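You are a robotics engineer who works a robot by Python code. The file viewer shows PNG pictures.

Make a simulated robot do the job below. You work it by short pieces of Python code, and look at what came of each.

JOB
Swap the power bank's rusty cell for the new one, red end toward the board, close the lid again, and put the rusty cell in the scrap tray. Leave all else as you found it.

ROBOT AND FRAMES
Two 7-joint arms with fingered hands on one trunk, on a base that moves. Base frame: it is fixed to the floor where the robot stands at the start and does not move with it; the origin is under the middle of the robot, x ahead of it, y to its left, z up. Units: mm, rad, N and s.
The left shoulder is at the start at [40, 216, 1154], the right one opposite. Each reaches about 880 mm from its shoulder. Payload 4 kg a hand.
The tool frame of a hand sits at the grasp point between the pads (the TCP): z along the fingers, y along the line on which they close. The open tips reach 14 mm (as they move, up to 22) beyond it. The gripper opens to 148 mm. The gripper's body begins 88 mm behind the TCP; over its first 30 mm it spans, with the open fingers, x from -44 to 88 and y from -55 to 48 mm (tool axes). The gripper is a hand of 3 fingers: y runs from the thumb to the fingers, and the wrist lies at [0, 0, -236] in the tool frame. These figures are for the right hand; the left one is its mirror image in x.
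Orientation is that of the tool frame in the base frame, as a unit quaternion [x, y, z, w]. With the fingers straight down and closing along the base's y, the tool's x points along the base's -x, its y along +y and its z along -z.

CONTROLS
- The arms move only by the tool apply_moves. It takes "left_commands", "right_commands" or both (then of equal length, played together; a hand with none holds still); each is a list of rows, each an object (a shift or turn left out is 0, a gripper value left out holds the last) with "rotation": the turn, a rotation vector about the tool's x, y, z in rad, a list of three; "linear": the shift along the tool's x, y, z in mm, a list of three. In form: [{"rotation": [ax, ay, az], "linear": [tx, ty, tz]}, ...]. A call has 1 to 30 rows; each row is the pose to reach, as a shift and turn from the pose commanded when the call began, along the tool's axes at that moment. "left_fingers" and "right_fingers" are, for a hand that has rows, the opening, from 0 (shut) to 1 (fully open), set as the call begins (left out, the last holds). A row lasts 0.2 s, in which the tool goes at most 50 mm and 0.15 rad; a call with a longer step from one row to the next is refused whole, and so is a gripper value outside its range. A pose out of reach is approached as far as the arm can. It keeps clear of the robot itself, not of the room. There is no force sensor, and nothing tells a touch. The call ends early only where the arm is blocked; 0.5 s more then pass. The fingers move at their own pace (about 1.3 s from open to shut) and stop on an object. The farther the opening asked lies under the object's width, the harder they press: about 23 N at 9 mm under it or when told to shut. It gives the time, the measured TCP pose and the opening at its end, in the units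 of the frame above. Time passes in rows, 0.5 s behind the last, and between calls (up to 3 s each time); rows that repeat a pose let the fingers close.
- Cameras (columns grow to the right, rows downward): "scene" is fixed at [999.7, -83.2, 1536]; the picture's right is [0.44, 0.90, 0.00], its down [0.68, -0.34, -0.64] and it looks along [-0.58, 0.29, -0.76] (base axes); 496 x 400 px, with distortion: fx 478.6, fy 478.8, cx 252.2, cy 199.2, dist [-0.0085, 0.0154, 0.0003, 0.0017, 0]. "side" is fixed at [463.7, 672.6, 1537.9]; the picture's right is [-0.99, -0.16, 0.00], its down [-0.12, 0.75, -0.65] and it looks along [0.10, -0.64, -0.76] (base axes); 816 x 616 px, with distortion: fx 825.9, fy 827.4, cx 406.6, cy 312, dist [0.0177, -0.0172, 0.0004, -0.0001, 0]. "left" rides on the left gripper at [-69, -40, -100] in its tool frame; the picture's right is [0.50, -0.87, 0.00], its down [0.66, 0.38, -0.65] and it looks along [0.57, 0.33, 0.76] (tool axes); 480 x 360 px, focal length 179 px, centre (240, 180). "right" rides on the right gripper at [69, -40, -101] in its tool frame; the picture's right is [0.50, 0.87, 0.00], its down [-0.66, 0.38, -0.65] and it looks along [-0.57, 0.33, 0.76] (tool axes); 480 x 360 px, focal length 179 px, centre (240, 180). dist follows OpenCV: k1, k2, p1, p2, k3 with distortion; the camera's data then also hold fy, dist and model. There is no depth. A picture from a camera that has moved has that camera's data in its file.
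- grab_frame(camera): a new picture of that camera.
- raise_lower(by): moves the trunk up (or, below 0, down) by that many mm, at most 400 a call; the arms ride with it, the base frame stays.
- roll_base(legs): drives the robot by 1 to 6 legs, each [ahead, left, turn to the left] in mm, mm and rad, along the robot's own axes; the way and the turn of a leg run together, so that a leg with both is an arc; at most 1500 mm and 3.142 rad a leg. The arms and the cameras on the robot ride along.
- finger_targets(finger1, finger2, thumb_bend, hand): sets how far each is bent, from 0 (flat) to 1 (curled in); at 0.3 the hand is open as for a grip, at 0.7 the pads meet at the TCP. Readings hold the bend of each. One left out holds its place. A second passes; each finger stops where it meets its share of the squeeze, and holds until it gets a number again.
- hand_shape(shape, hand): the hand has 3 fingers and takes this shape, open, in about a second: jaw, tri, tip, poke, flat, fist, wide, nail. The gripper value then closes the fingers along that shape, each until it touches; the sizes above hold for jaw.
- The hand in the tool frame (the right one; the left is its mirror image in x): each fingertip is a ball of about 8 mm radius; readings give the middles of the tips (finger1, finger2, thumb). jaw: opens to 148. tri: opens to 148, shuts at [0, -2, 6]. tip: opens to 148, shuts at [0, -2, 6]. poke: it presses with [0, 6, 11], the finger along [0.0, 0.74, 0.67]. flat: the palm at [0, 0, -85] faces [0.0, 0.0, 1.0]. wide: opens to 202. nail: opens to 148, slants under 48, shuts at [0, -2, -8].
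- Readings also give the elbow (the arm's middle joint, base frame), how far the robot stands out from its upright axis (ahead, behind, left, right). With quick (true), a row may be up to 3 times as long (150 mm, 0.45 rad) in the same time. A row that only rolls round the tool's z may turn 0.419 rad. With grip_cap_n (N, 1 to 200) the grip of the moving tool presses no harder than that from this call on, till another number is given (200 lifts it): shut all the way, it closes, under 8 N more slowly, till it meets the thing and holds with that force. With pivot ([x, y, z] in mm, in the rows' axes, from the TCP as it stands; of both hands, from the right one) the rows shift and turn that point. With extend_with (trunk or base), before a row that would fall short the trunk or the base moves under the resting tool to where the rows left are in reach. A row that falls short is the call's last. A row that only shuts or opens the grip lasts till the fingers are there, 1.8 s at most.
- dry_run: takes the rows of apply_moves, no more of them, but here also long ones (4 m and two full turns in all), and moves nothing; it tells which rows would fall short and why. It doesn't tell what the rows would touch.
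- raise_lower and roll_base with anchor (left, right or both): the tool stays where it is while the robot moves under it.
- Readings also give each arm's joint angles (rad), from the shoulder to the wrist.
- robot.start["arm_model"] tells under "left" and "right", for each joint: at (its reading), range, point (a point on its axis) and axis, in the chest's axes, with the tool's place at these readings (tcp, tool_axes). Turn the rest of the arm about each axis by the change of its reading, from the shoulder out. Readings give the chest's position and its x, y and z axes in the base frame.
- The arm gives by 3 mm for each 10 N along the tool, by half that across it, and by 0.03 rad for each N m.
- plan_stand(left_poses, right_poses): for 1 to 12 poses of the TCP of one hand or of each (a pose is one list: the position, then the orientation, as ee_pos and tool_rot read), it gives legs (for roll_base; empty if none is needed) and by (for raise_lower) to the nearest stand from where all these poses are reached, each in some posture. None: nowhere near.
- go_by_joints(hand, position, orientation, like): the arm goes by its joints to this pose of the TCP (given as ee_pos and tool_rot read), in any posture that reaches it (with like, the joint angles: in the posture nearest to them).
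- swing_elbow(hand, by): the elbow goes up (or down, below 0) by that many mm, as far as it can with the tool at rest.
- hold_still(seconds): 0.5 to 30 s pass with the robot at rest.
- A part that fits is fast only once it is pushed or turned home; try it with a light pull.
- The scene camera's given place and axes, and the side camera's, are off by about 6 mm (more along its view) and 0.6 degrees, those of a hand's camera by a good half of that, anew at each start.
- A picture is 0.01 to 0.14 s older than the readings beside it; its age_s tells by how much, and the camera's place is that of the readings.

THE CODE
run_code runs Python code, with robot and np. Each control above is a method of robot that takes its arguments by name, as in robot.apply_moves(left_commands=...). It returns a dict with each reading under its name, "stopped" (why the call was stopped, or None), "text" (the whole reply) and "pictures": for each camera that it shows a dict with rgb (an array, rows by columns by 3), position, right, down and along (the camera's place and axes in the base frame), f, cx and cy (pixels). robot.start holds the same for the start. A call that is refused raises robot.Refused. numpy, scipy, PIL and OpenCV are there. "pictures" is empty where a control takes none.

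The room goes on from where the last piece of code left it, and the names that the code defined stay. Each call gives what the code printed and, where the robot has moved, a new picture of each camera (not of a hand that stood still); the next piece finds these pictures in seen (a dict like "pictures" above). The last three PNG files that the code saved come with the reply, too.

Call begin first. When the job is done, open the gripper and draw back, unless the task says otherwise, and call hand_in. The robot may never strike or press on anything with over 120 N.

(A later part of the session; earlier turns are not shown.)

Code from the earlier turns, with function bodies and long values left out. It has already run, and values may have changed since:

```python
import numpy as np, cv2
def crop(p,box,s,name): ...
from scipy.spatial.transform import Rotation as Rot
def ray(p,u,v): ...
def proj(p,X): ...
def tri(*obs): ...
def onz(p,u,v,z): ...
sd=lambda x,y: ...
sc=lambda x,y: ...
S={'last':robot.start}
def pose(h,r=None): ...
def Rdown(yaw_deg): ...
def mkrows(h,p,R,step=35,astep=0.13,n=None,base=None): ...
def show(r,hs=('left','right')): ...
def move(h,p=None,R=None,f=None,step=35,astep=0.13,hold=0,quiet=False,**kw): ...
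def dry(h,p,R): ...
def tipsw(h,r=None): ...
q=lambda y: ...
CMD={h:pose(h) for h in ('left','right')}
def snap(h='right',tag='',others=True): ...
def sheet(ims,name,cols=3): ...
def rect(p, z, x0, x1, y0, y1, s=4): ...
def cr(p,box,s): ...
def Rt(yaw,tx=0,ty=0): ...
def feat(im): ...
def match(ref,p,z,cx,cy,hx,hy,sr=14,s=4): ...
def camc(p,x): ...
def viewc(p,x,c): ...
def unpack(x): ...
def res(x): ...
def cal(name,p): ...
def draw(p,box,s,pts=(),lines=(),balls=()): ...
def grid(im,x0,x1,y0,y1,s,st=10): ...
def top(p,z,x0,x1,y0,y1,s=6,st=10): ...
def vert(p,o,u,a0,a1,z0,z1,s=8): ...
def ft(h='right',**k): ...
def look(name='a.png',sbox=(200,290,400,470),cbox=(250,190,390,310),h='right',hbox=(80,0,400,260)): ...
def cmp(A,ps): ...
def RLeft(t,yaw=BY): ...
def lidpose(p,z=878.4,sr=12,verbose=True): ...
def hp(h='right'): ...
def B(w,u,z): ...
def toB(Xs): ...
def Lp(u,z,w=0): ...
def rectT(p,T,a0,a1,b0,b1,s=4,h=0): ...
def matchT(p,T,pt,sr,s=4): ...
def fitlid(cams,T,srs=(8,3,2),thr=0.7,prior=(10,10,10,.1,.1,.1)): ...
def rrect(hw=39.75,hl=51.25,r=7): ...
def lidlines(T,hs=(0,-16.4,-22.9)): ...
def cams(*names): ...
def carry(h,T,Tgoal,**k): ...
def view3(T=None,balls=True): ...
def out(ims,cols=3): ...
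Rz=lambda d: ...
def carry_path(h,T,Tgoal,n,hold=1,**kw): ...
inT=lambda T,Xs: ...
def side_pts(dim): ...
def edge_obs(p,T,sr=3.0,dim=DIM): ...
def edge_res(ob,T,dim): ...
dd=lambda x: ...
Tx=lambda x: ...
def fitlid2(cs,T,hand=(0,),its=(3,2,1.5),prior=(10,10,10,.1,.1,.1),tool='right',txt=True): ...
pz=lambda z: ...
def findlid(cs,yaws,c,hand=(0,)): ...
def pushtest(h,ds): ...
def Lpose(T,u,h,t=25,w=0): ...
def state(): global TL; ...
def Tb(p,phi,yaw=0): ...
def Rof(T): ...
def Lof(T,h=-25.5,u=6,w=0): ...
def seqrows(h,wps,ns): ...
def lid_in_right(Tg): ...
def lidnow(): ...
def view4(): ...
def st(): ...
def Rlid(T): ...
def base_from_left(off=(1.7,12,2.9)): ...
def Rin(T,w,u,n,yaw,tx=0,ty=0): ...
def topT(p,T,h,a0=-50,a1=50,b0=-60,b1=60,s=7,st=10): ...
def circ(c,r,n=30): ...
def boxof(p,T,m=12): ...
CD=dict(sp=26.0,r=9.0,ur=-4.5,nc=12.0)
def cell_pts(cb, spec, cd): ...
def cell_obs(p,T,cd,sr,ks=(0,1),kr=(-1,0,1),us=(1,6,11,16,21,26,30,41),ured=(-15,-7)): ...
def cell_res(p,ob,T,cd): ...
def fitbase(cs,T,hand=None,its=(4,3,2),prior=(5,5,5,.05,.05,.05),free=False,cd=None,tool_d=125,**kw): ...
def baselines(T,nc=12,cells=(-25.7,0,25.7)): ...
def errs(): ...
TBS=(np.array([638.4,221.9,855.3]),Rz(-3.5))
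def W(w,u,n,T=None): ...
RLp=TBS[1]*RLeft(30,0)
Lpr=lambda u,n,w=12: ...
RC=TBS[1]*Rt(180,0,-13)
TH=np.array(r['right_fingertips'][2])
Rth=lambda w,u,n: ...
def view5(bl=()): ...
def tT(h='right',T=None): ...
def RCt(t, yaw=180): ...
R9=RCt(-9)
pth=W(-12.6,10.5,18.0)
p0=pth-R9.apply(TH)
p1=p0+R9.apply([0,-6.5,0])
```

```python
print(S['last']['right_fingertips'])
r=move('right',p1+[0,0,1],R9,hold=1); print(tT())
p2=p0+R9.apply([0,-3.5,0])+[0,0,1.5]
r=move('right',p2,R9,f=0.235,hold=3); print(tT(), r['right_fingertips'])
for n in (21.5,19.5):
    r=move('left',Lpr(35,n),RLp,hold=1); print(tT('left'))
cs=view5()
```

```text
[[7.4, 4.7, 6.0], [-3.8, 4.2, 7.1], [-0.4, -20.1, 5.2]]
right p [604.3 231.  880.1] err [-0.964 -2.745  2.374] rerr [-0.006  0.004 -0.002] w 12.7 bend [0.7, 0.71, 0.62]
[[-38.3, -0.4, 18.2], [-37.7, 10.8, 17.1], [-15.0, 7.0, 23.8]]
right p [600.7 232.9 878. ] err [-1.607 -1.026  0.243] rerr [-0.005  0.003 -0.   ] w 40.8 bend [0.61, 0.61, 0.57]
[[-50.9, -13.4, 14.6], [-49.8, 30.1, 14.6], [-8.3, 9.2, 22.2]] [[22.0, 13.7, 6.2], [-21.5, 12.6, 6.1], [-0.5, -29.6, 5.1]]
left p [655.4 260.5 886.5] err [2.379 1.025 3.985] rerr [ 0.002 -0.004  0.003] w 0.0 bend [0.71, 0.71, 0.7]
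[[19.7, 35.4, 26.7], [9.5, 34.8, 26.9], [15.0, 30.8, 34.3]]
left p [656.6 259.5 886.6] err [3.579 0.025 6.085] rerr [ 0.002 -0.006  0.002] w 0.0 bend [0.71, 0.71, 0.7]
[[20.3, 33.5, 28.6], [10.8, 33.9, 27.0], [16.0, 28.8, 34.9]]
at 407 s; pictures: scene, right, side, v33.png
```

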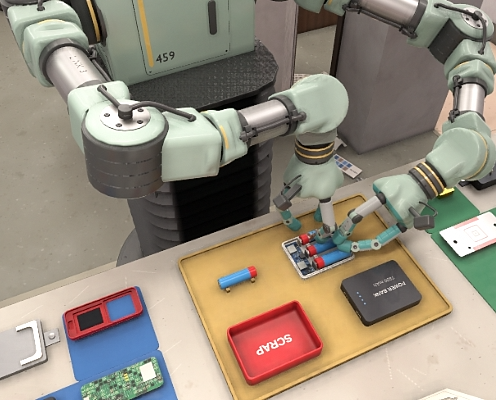

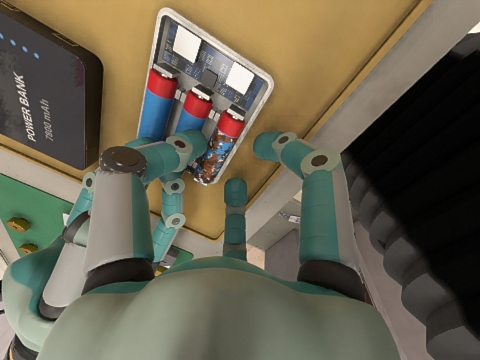

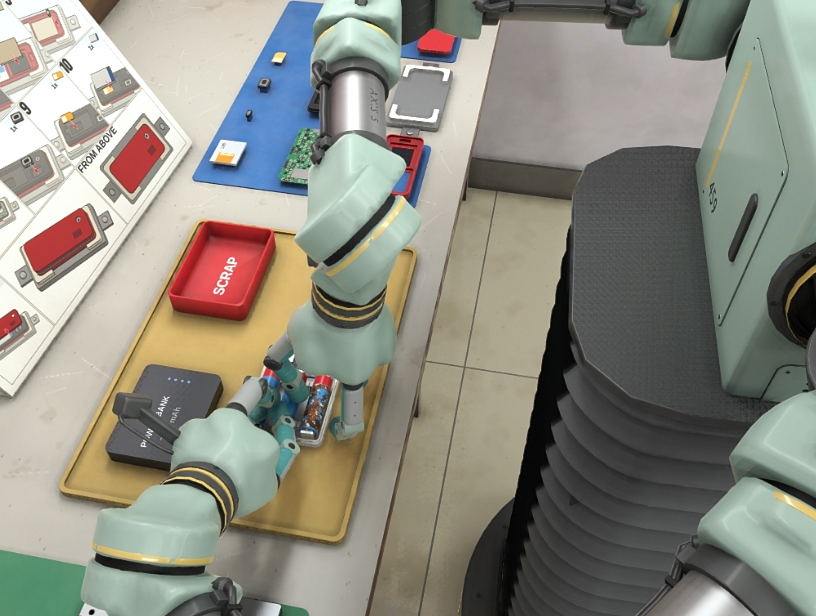

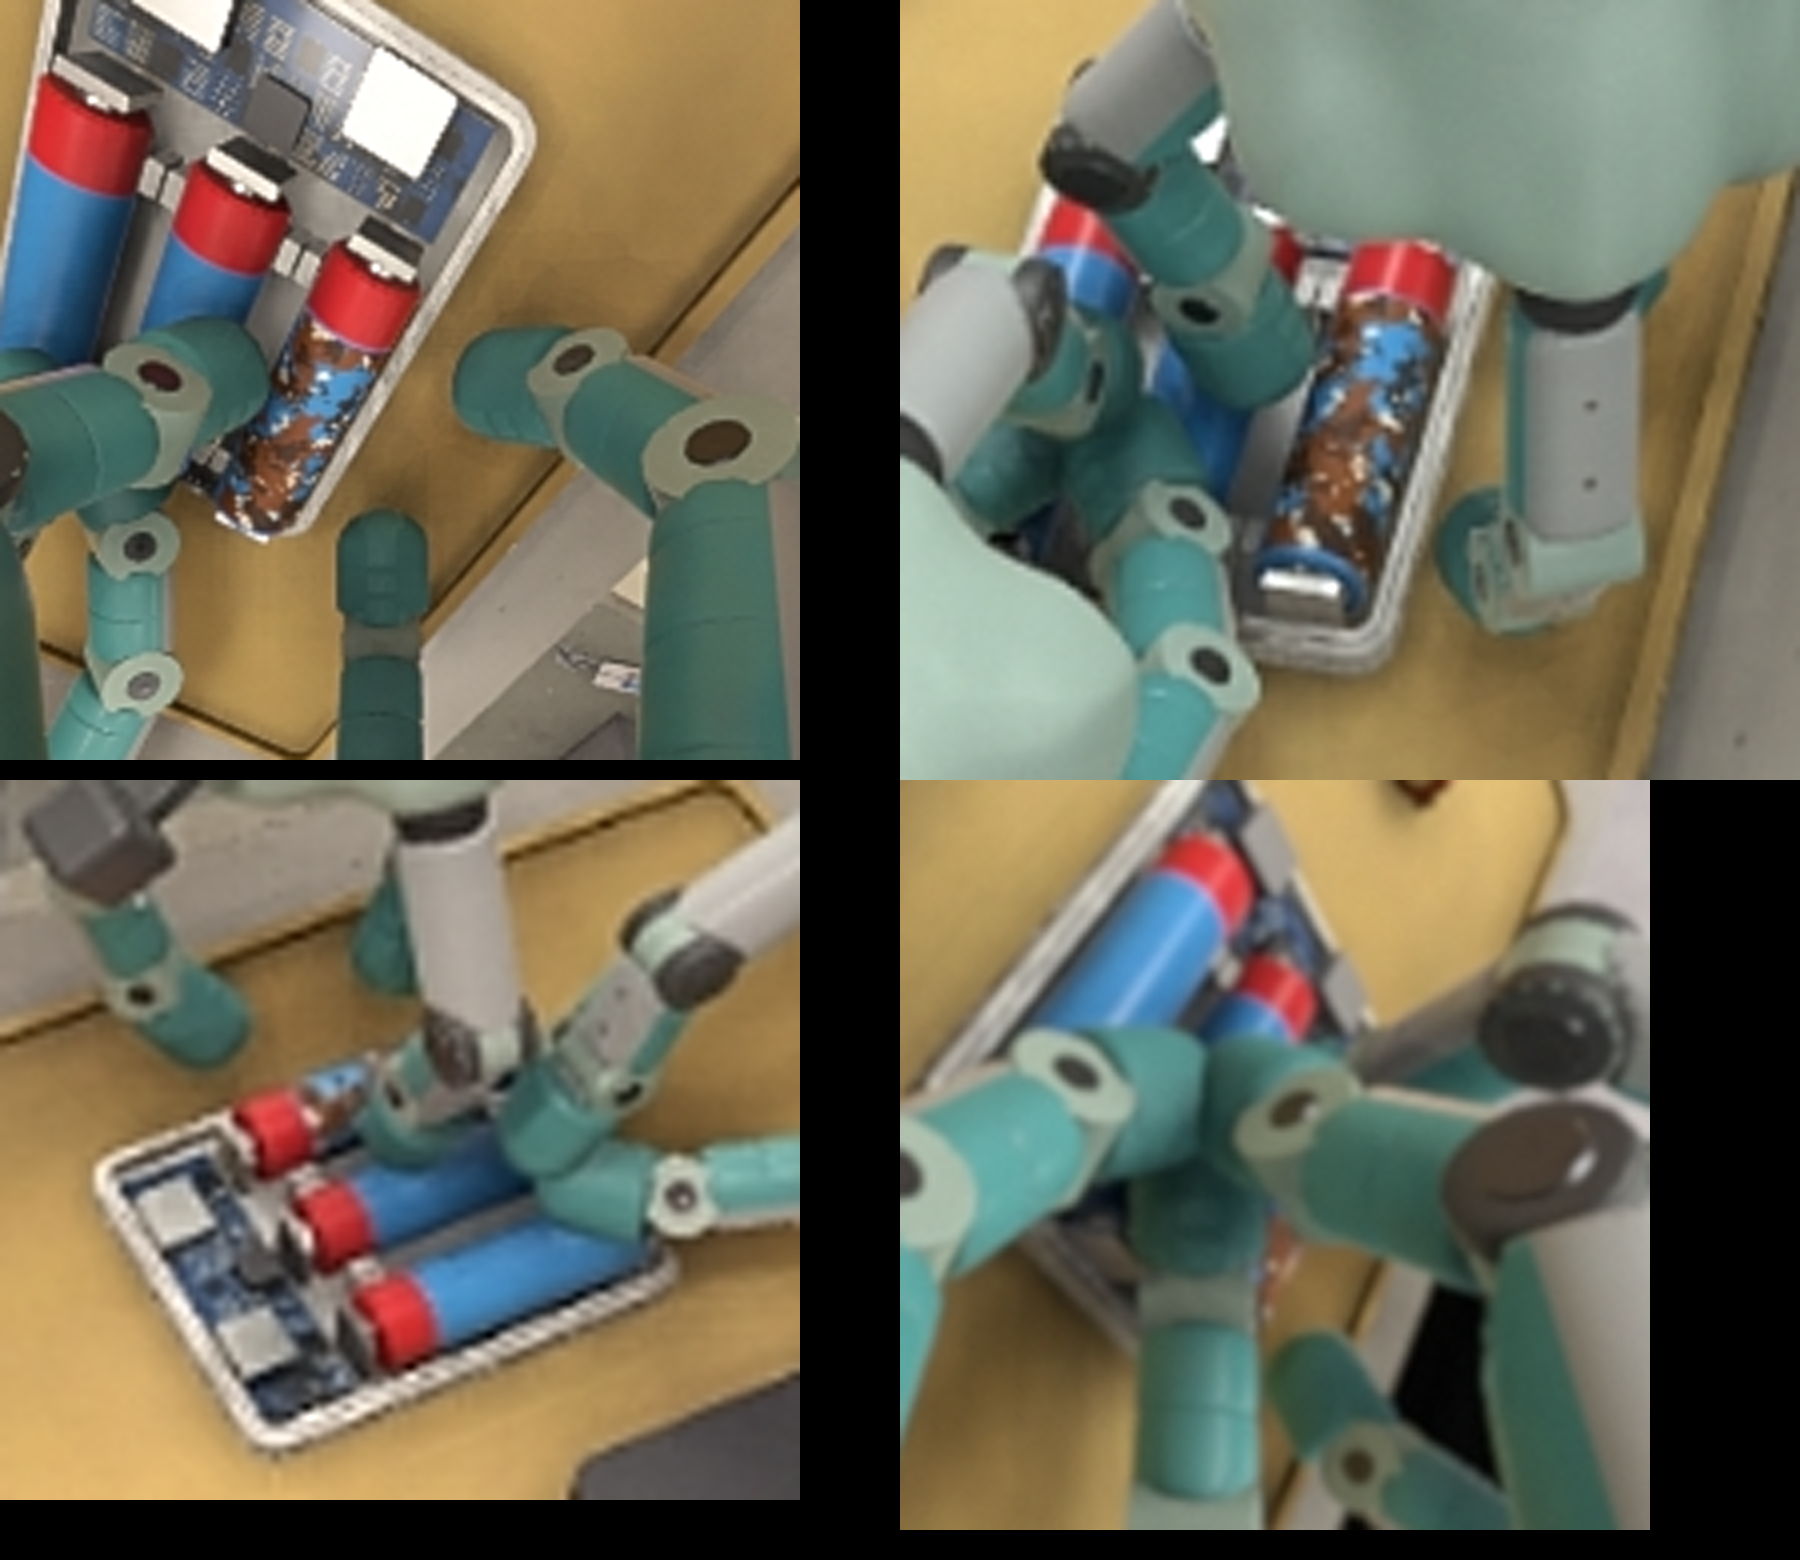

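```python
T,c,cd=fitbase(cs[:3],TBS,hand=(0,),prior=(5,5,3,.002,.002,.05))
print(CD)
ims=[draw(c[0],(140,40,340,230),5,lines=baselines(T)),draw(c[1],(240,335,390,465),7,lines=baselines(T)),draw(c[2],(270,195,370,285),10,lines=baselines(T))]
out(ims,2)
```

```text
base [641.436 220.906 854.561] rpy [ 0.001  0.018 -1.621] dx [ 3.091 -0.806 -0.739] n [43, 13, 43] med 0.45 dims 25.95 8.7 hand [[0.3, -0.2, 0.3]]
{'sp': 25.95, 'r': 8.7, 'ur': -7.6, 'nc': 12.0}
at 407 s; pictures: v34.png
```

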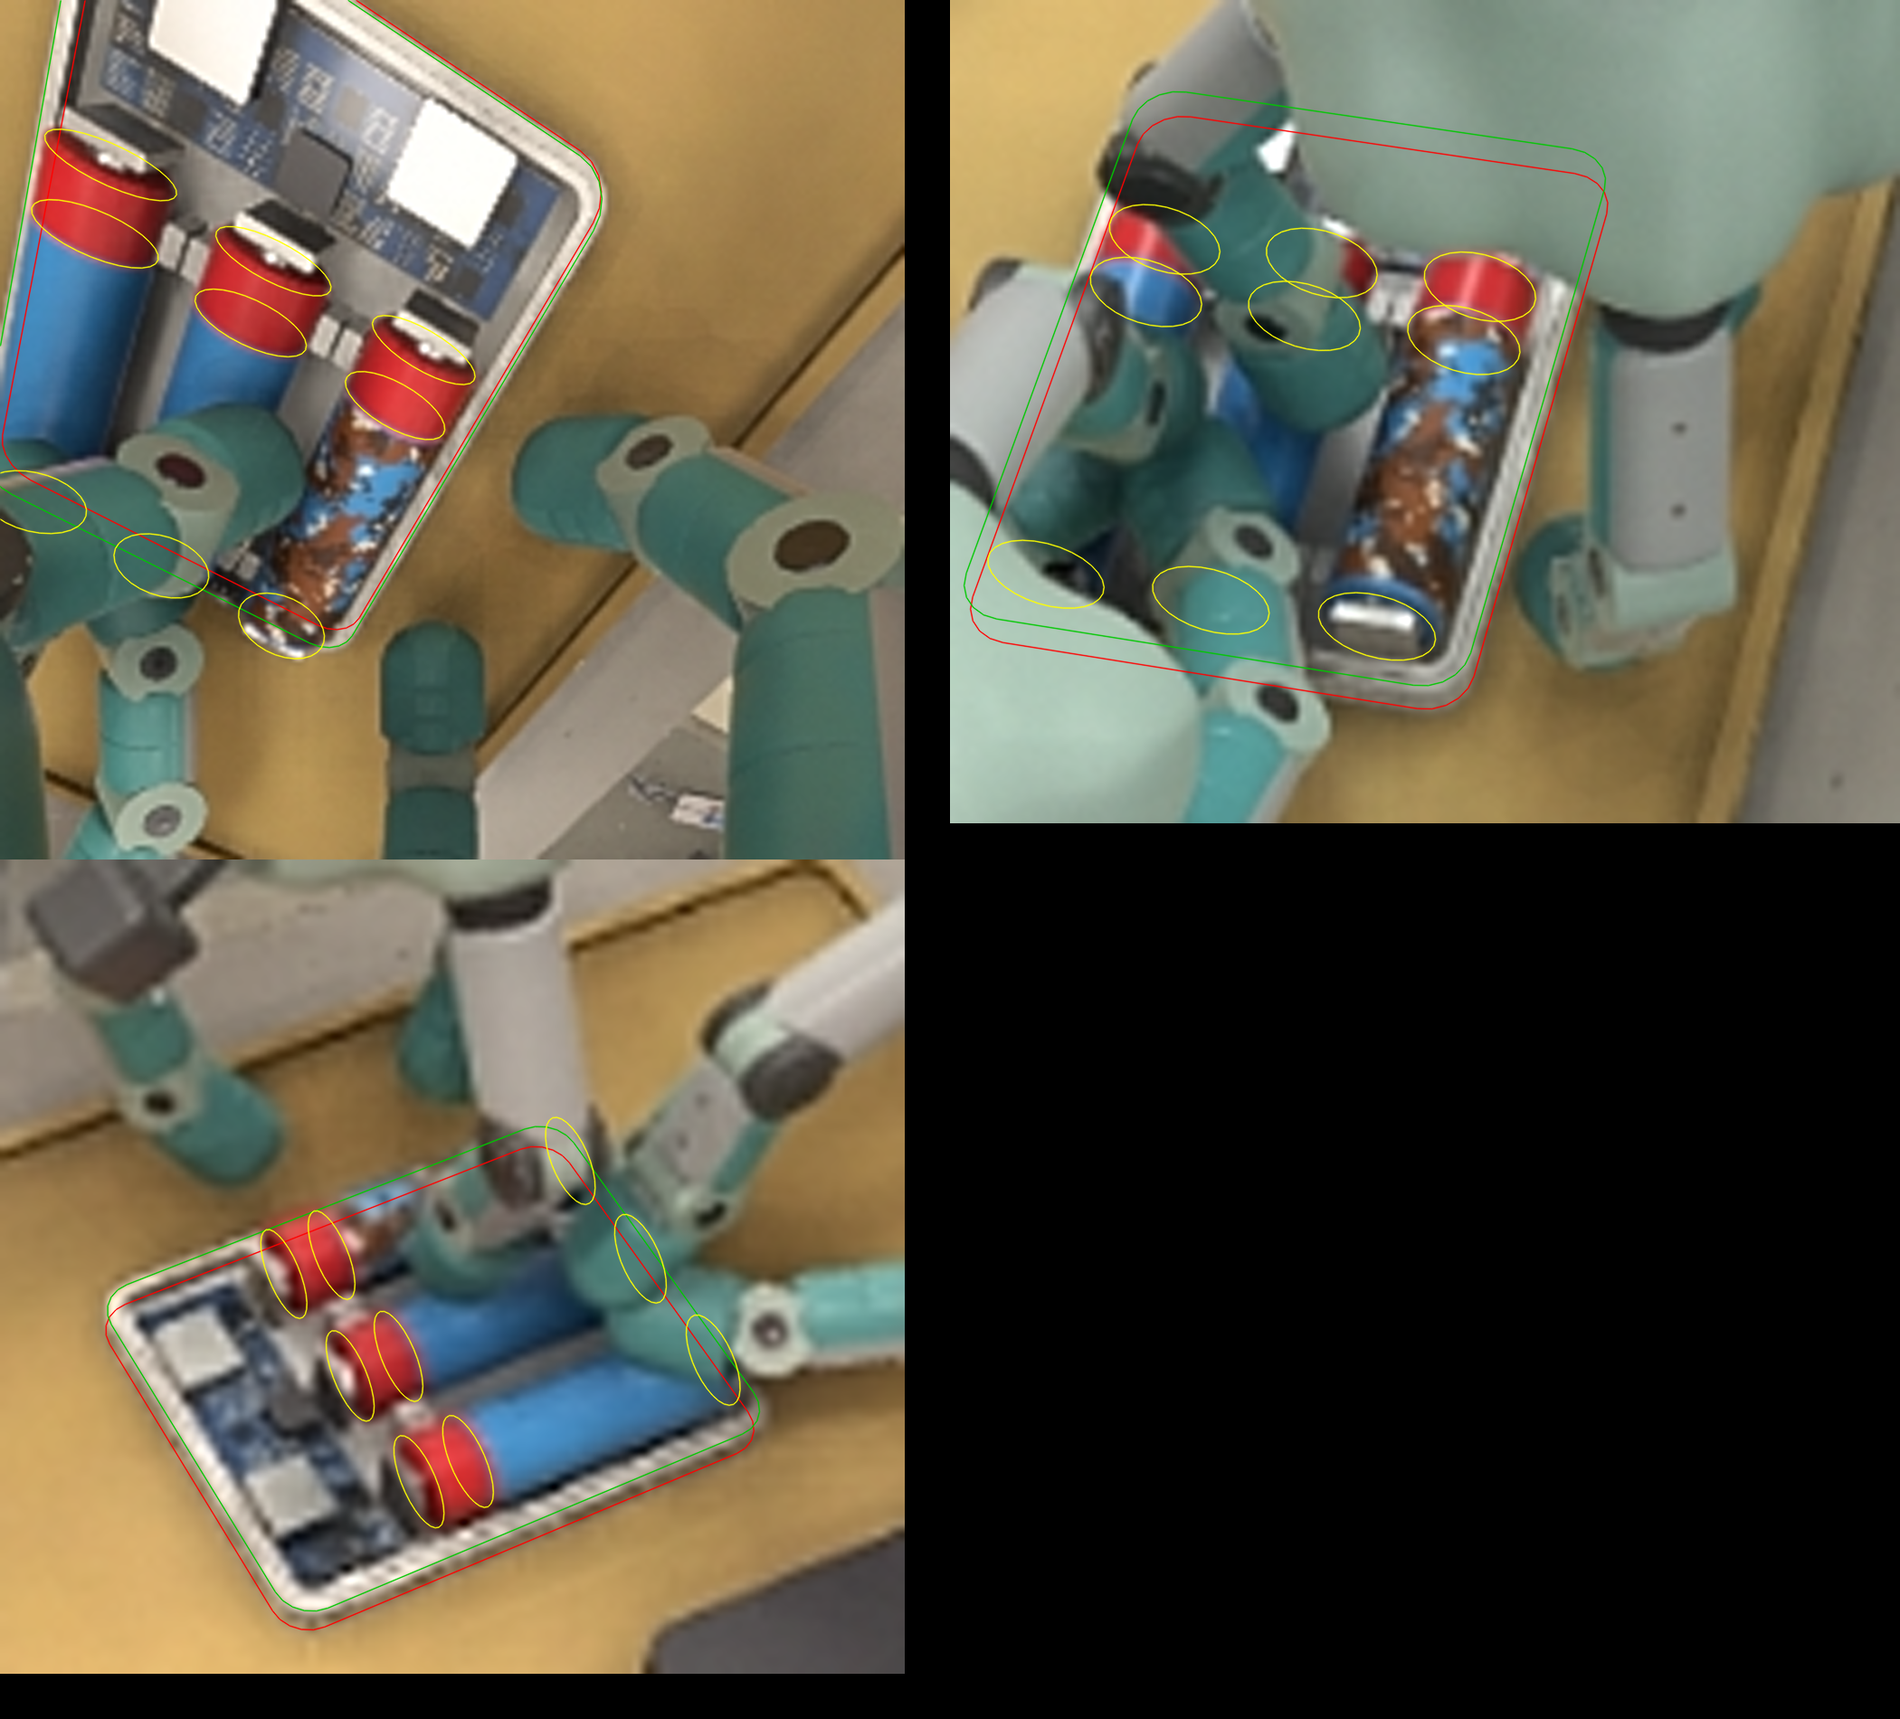

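```python
TBS0=TBS
TBS=(np.array([641.4,220.9,855.0]),Rz(-1.6))
def tT(h='right',T=None): return np.array([inT(T or TBS,x) for x in tipsw(h)]).round(1).tolist()
r=move('right',CMD['right'][0]+[0,0,6],R9,f=0.3,hold=2)
R12=RCt(-11.5)
TH2=np.array([-0.5,-23.5,5.7])
Pth=lambda w,u,n,R=None:W(w,u,n,TBS)-(R or R12).apply(TH2)+np.array([1.2,0.5,0])
r=move('right',Pth(-13.3,10.5,27),R12,f=0.205,hold=3); print(tT(),r['right_fingertips'])
r=move('right',Pth(-13.3,10.5,22),R12,hold=1); print(tT(),r['right_fingertips'])
r=move('right',Pth(-13.3,10.5,19.5),R12,hold=1); print(tT(),r['right_fingertips'])
cs=view5()
```

```text
right p [601.8 233.7 884.3] err [-0.507 -0.226  0.543] rerr [-0.005  0.    -0.002] w 44.1 bend [0.58, 0.58, 0.58]
right p [604.4 232.5 882.4] err [-1.029  0.058 -0.5  ] rerr [-0.003  0.005  0.001] w 28.6 bend [0.62, 0.62, 0.62]
[[-47.2, -9.8, 19.4], [-46.3, 29.8, 19.5], [-13.0, 10.1, 26.7]] [[20.3, 11.3, 6.0], [-19.3, 10.3, 6.0], [0.5, -23.7, 5.4]]
right p [605.6 230.4 877.8] err [ 0.171 -2.042 -0.1  ] rerr [-0.003  0.005  0.001] w 29.0 bend [0.62, 0.62, 0.62]
[[-46.0, -11.8, 14.8], [-45.0, 27.8, 14.9], [-11.8, 8.0, 22.1]] [[20.3, 11.3, 6.0], [-19.3, 10.3, 6.0], [0.5, -23.7, 5.4]]
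right p [606.  231.  876.6] err [ 0.571 -1.442  1.2  ] rerr [-0.003  0.002  0.001] w 31.7 bend [0.62, 0.62, 0.61]
[[-45.6, -11.2, 13.6], [-44.6, 28.4, 13.6], [-12.2, 9.0, 21.2]] [[20.3, 11.3, 6.0], [-19.3, 10.3, 6.0], [0.1, -22.9, 5.0]]
at 411 s; pictures: scene, right, side, v35.png
```

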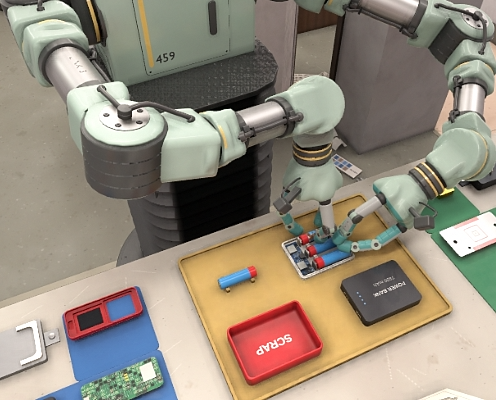

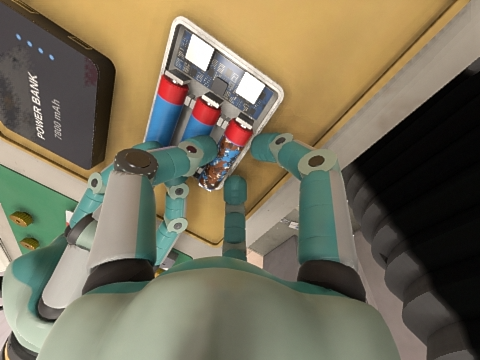

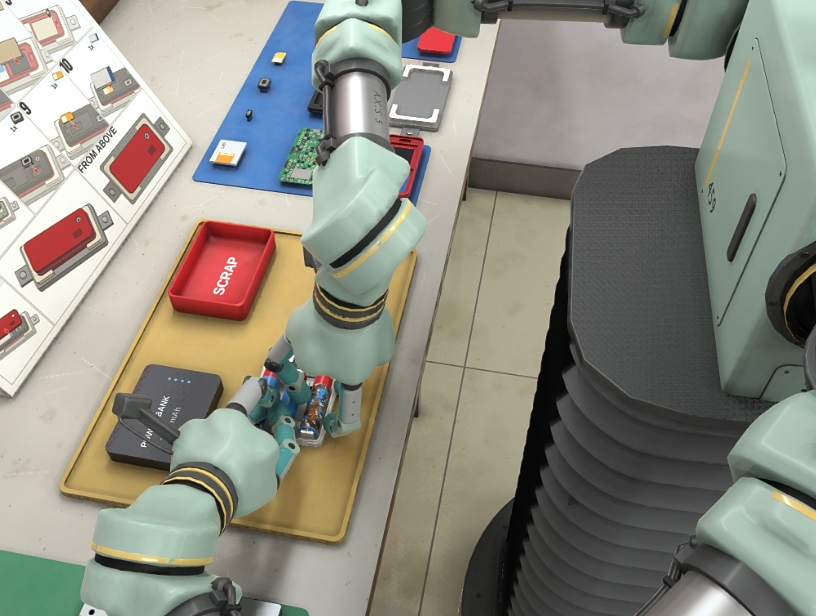

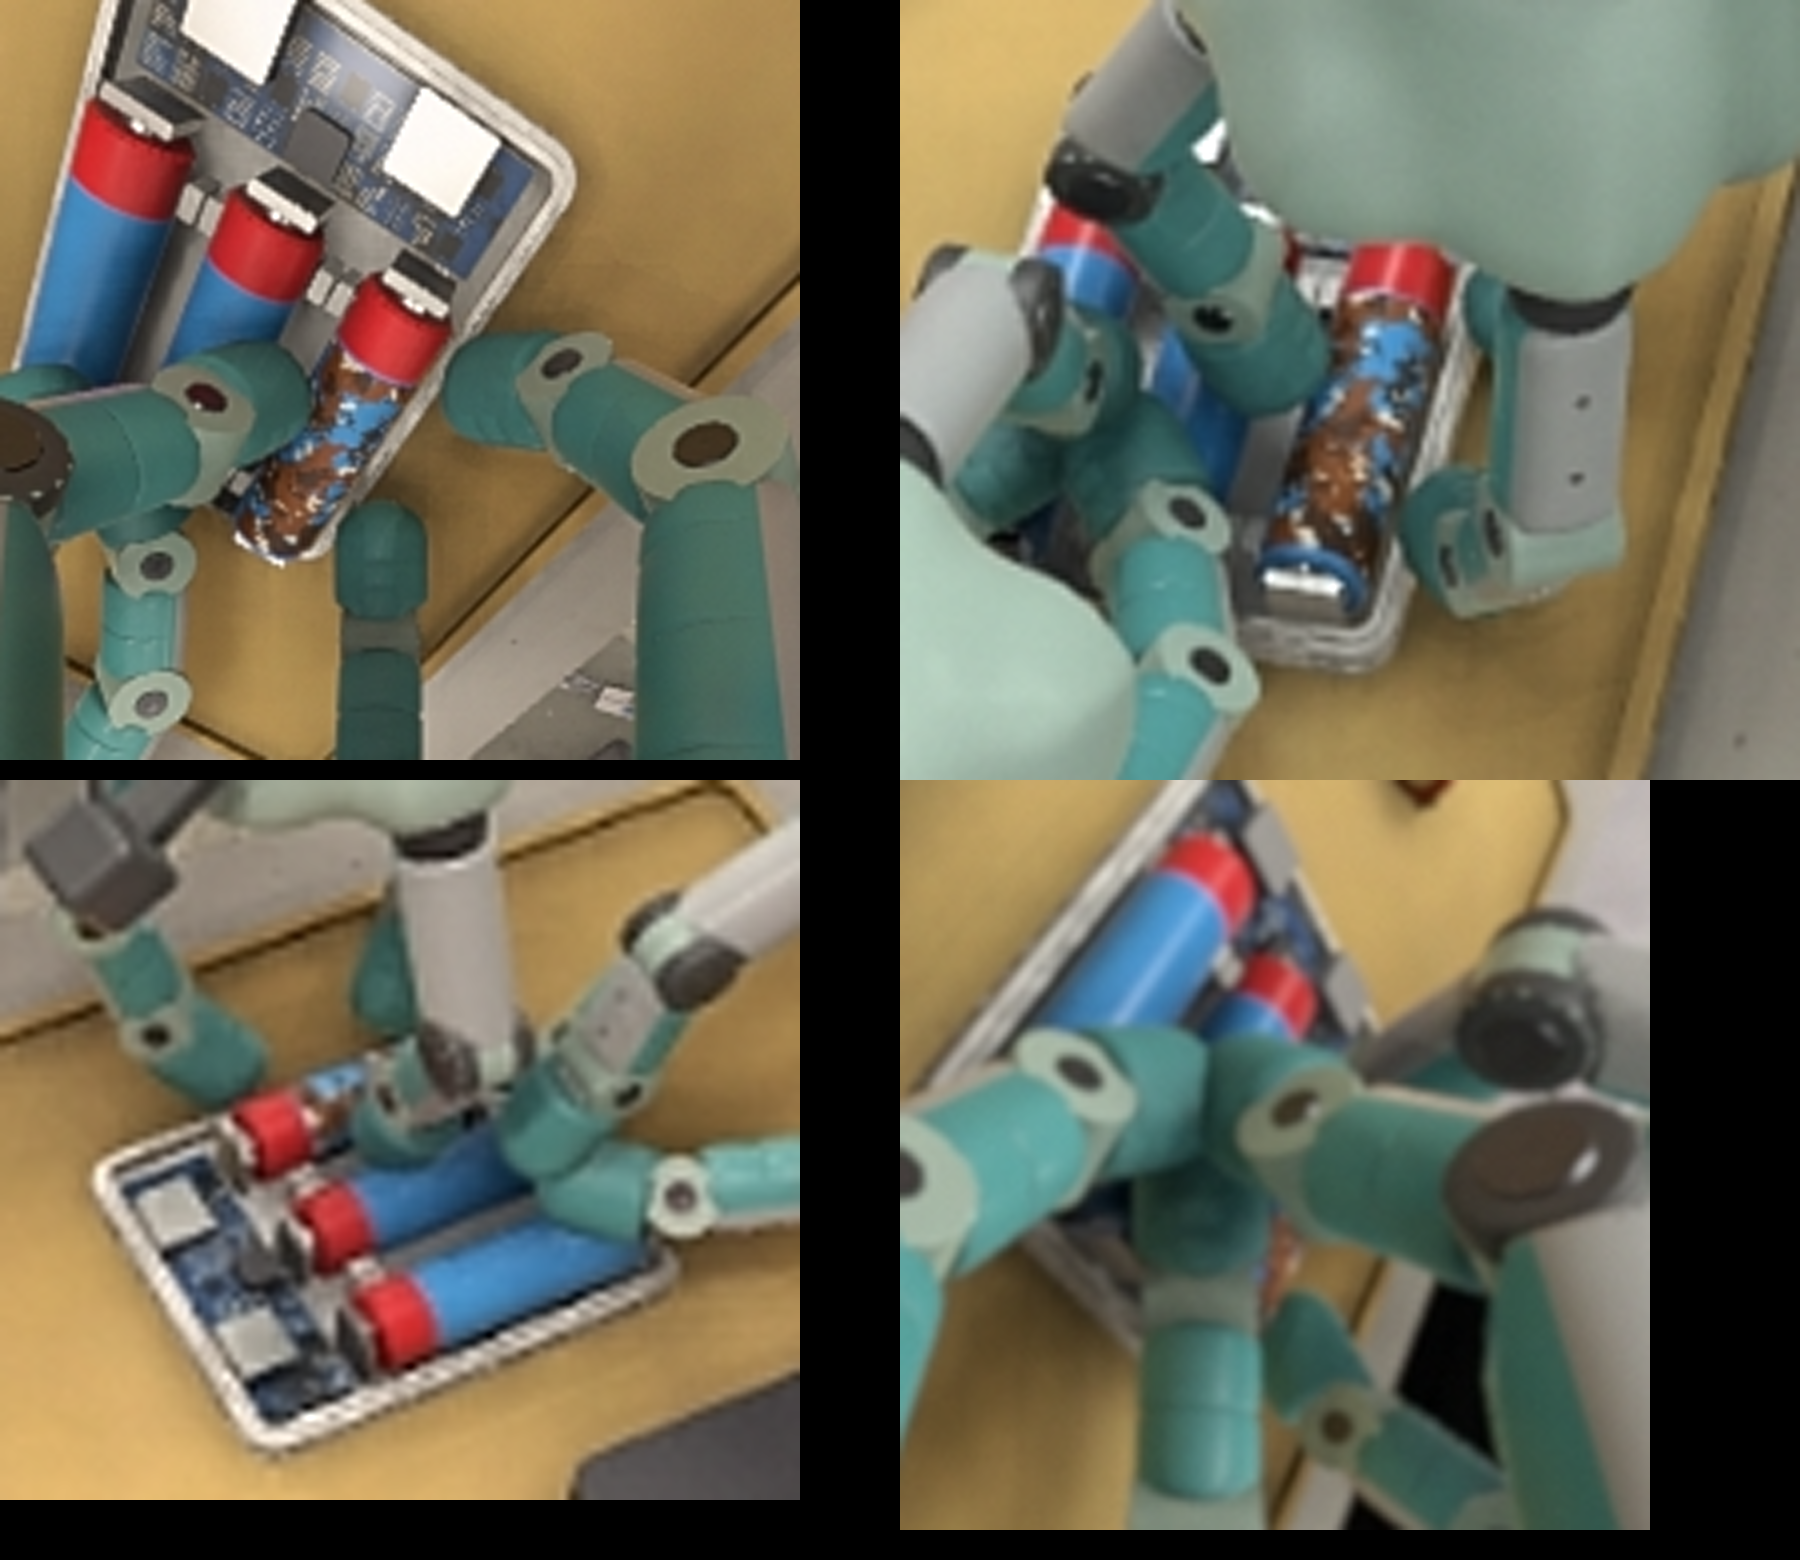

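```python
r=move('right',Pth(-14.3,12,19.5),R12,hold=1); print(tT(),r['right_fingertips'])
r=move('right',f=0,hold=5,grip_cap_n=200); print(tT(),r['right_fingertips'])
cs=view5()
```

```text
right p [604.1 232.  876.6] err [-0.371 -1.97   1.2  ] rerr [-0.004  0.001 -0.001] w 30.5 bend [0.62, 0.62, 0.61]
[[-47.5, -10.3, 13.6], [-46.5, 29.3, 13.6], [-14.0, 10.2, 19.9]] [[20.3, 11.3, 6.0], [-19.3, 10.3, 6.0], [-0.2, -22.8, 6.3]]
right p [603.  232.1 877.7] err [-1.471 -1.87   2.3  ] rerr [-0.005  0.008 -0.002] w 14.8 bend [0.7, 0.71, 0.62]
[[-45.0, 4.9, 15.6], [-41.7, 16.3, 17.0], [-17.9, 10.5, 21.9]] [[5.2, 7.5, 5.8], [-6.2, 4.0, 5.0], [-0.4, -20.3, 4.8]]
at 415 s; pictures: scene, right, side, v36.png
```

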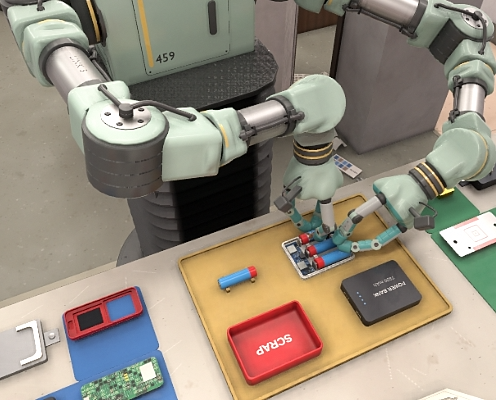

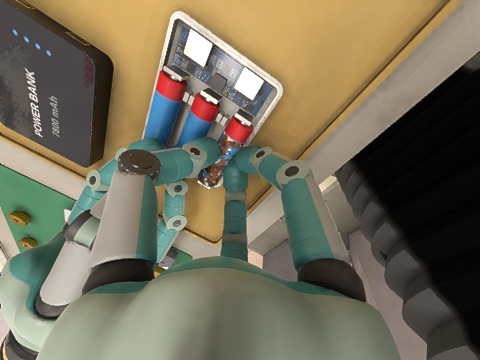

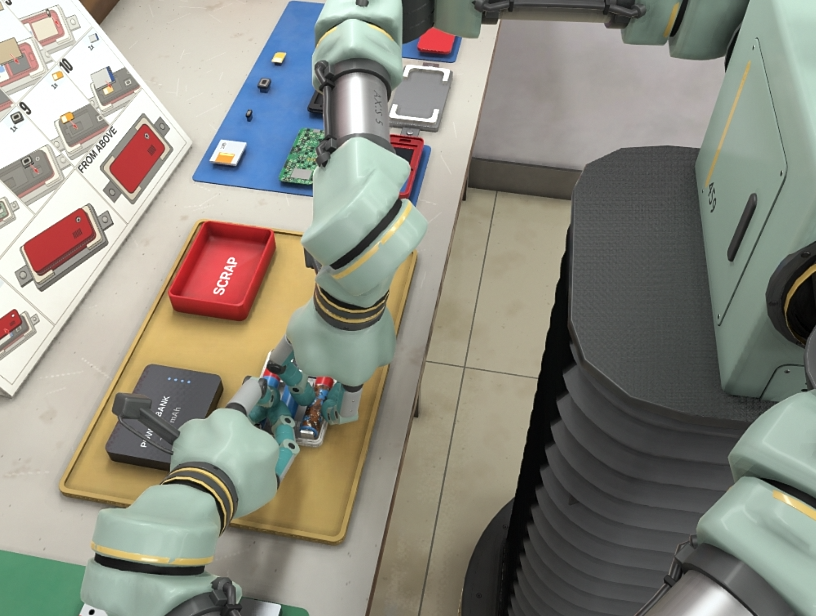

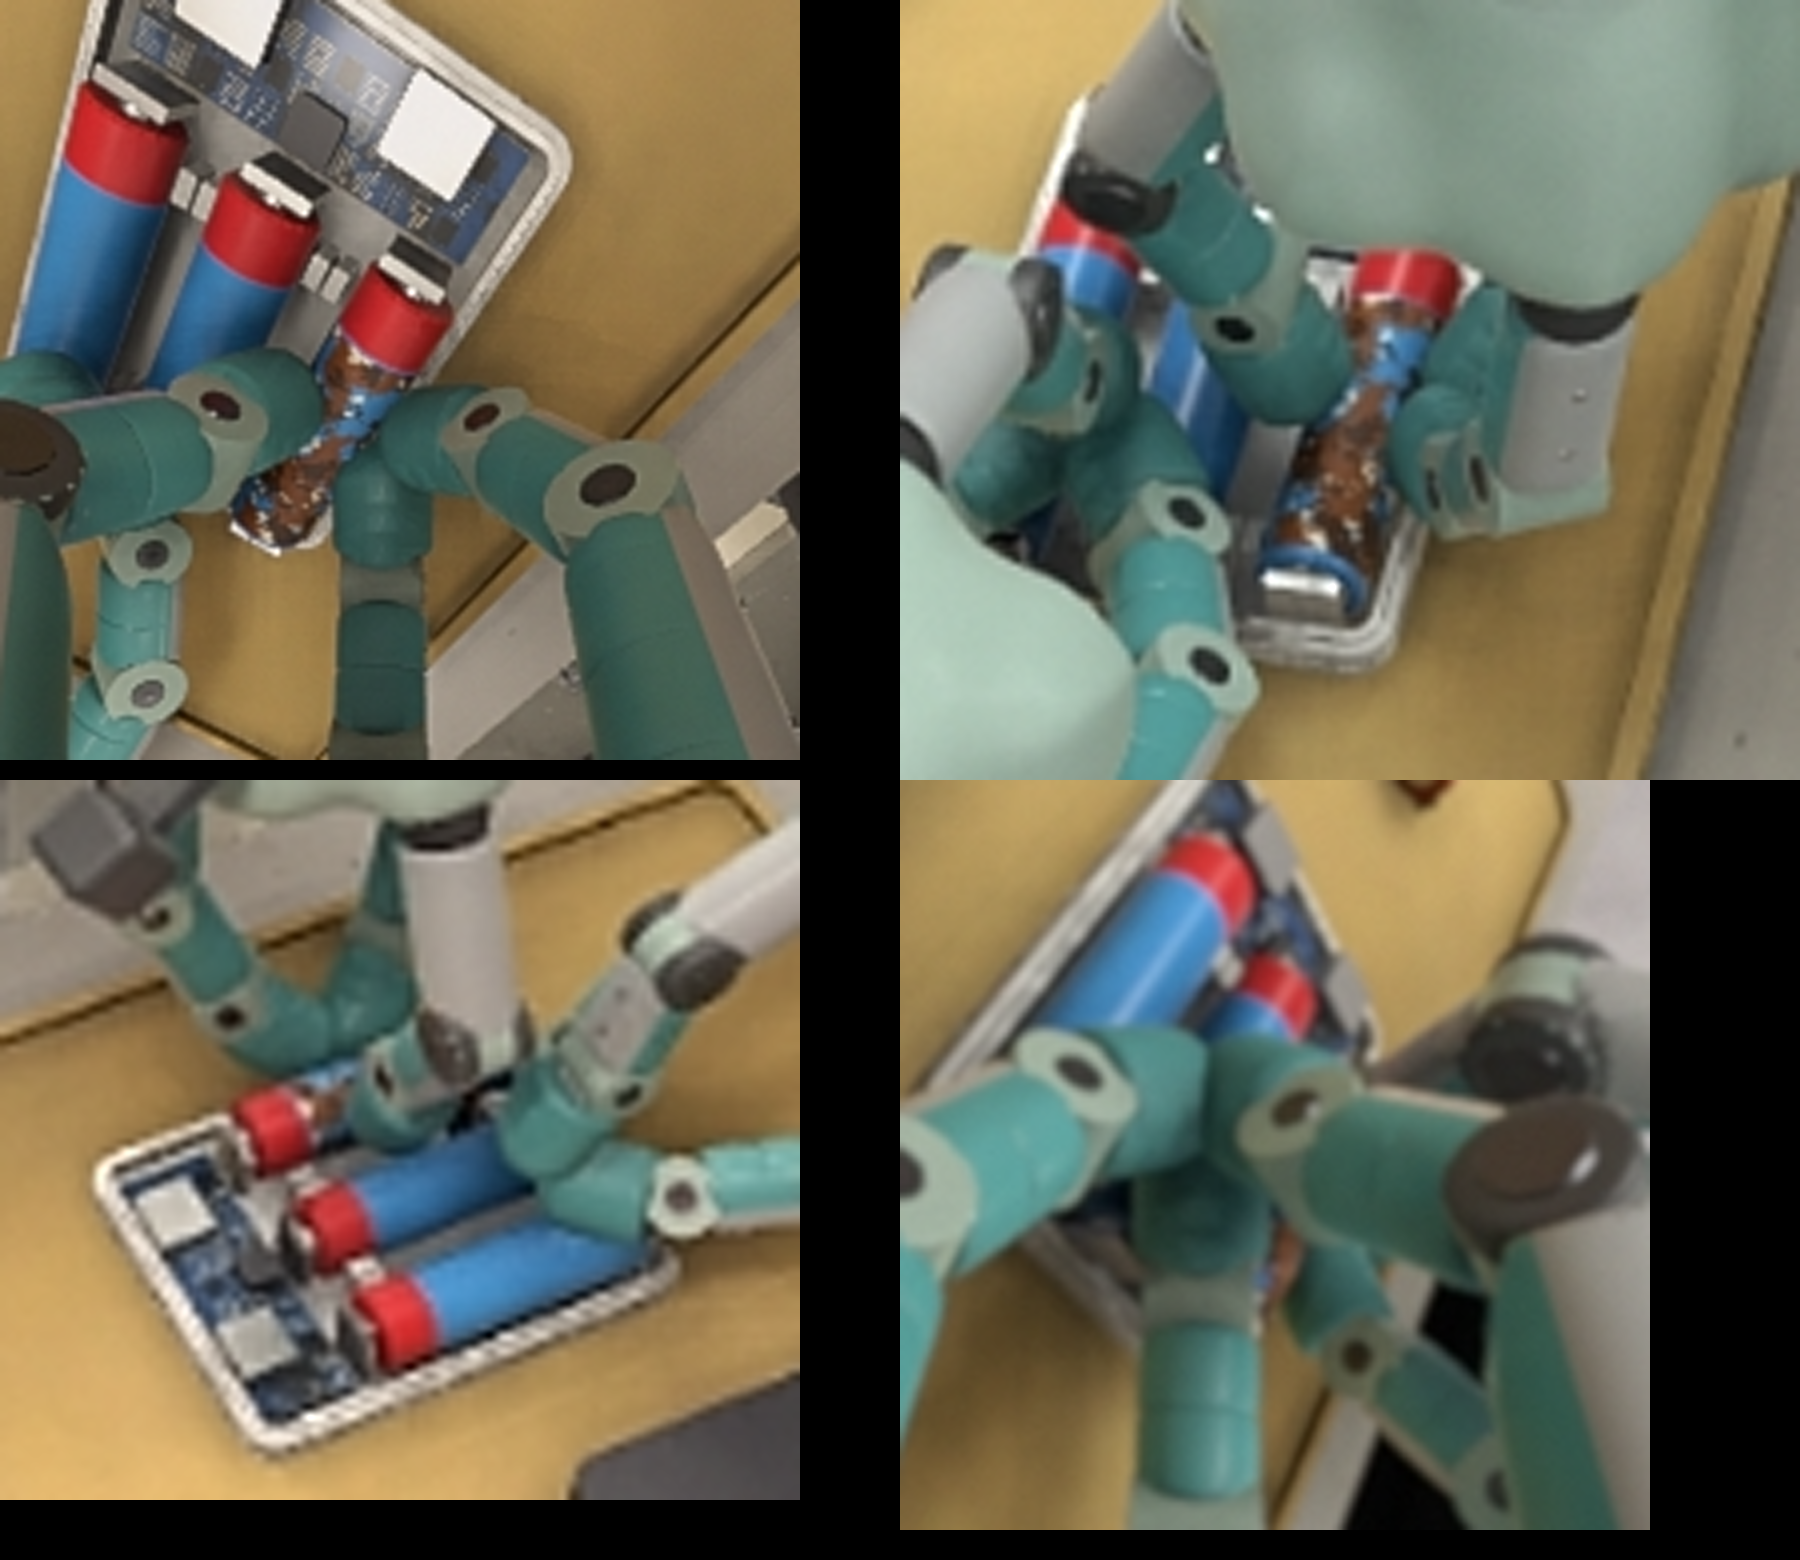

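```python
r=move('right',Pth(-14.3,12,21.5),R12,f=0.24,hold=2)
r=move('right',Pth(-15.3,12.5,27),R12,f=0.3,hold=1)
R12=RCt(-12)
r=move('right',Pth(-15.5,12.5,26),R12,f=0.205,hold=3); print(tT(),r['right_fingertips'])
r=move('right',Pth(-15.5,12.5,20),R12,hold=1); print(tT(),r['right_fingertips'])
r=move('right',Pth(-15.5,12.5,16.5),R12,hold=1); print(tT(),r['right_fingertips'])
cs=view5()
```

```text
right p [604.1 232.5 877.5] err [-0.371 -1.47   0.1  ] rerr [-0.003  0.005  0.001] w 39.1 bend [0.61, 0.61, 0.59]
right p [604.4 234.4 885. ] err [ 0.914 -0.097  2.1  ] rerr [-0.003  0.005  0.001] w 44.6 bend [0.58, 0.58, 0.58]
right p [602.8 233.4 883.6] err [-0.479 -1.103  1.91 ] rerr [0.001 0.004 0.001] w 28.2 bend [0.63, 0.63, 0.63]
[[-48.6, -8.0, 20.7], [-48.4, 30.3, 19.8], [-16.2, 11.3, 27.1]] [[19.4, 11.1, 5.7], [-18.9, 11.0, 6.7], [0.1, -22.0, 6.1]]
right p [603.8 233.7 878.1] err [ 0.521 -0.803  2.41 ] rerr [0.    0.003 0.001] w 28.4 bend [0.62, 0.62, 0.62]
[[-47.6, -8.1, 15.2], [-47.3, 30.6, 14.3], [-13.7, 12.0, 21.6]] [[19.8, 11.1, 5.7], [-18.9, 11.0, 6.7], [-0.2, -23.4, 6.4]]
right p [604.3 234.4 874.5] err [ 1.021 -0.103  2.31 ] rerr [ 0.002 -0.002 -0.   ] w 29.0 bend [0.62, 0.62, 0.62]
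[[-47.1, -7.3, 11.6], [-46.8, 31.4, 10.7], [-13.2, 12.7, 18.1]] [[19.8, 11.1, 5.7], [-18.9, 11.0, 6.7], [-0.2, -23.4, 6.4]]
at 419 s; pictures: scene, right, side, v37.png
```

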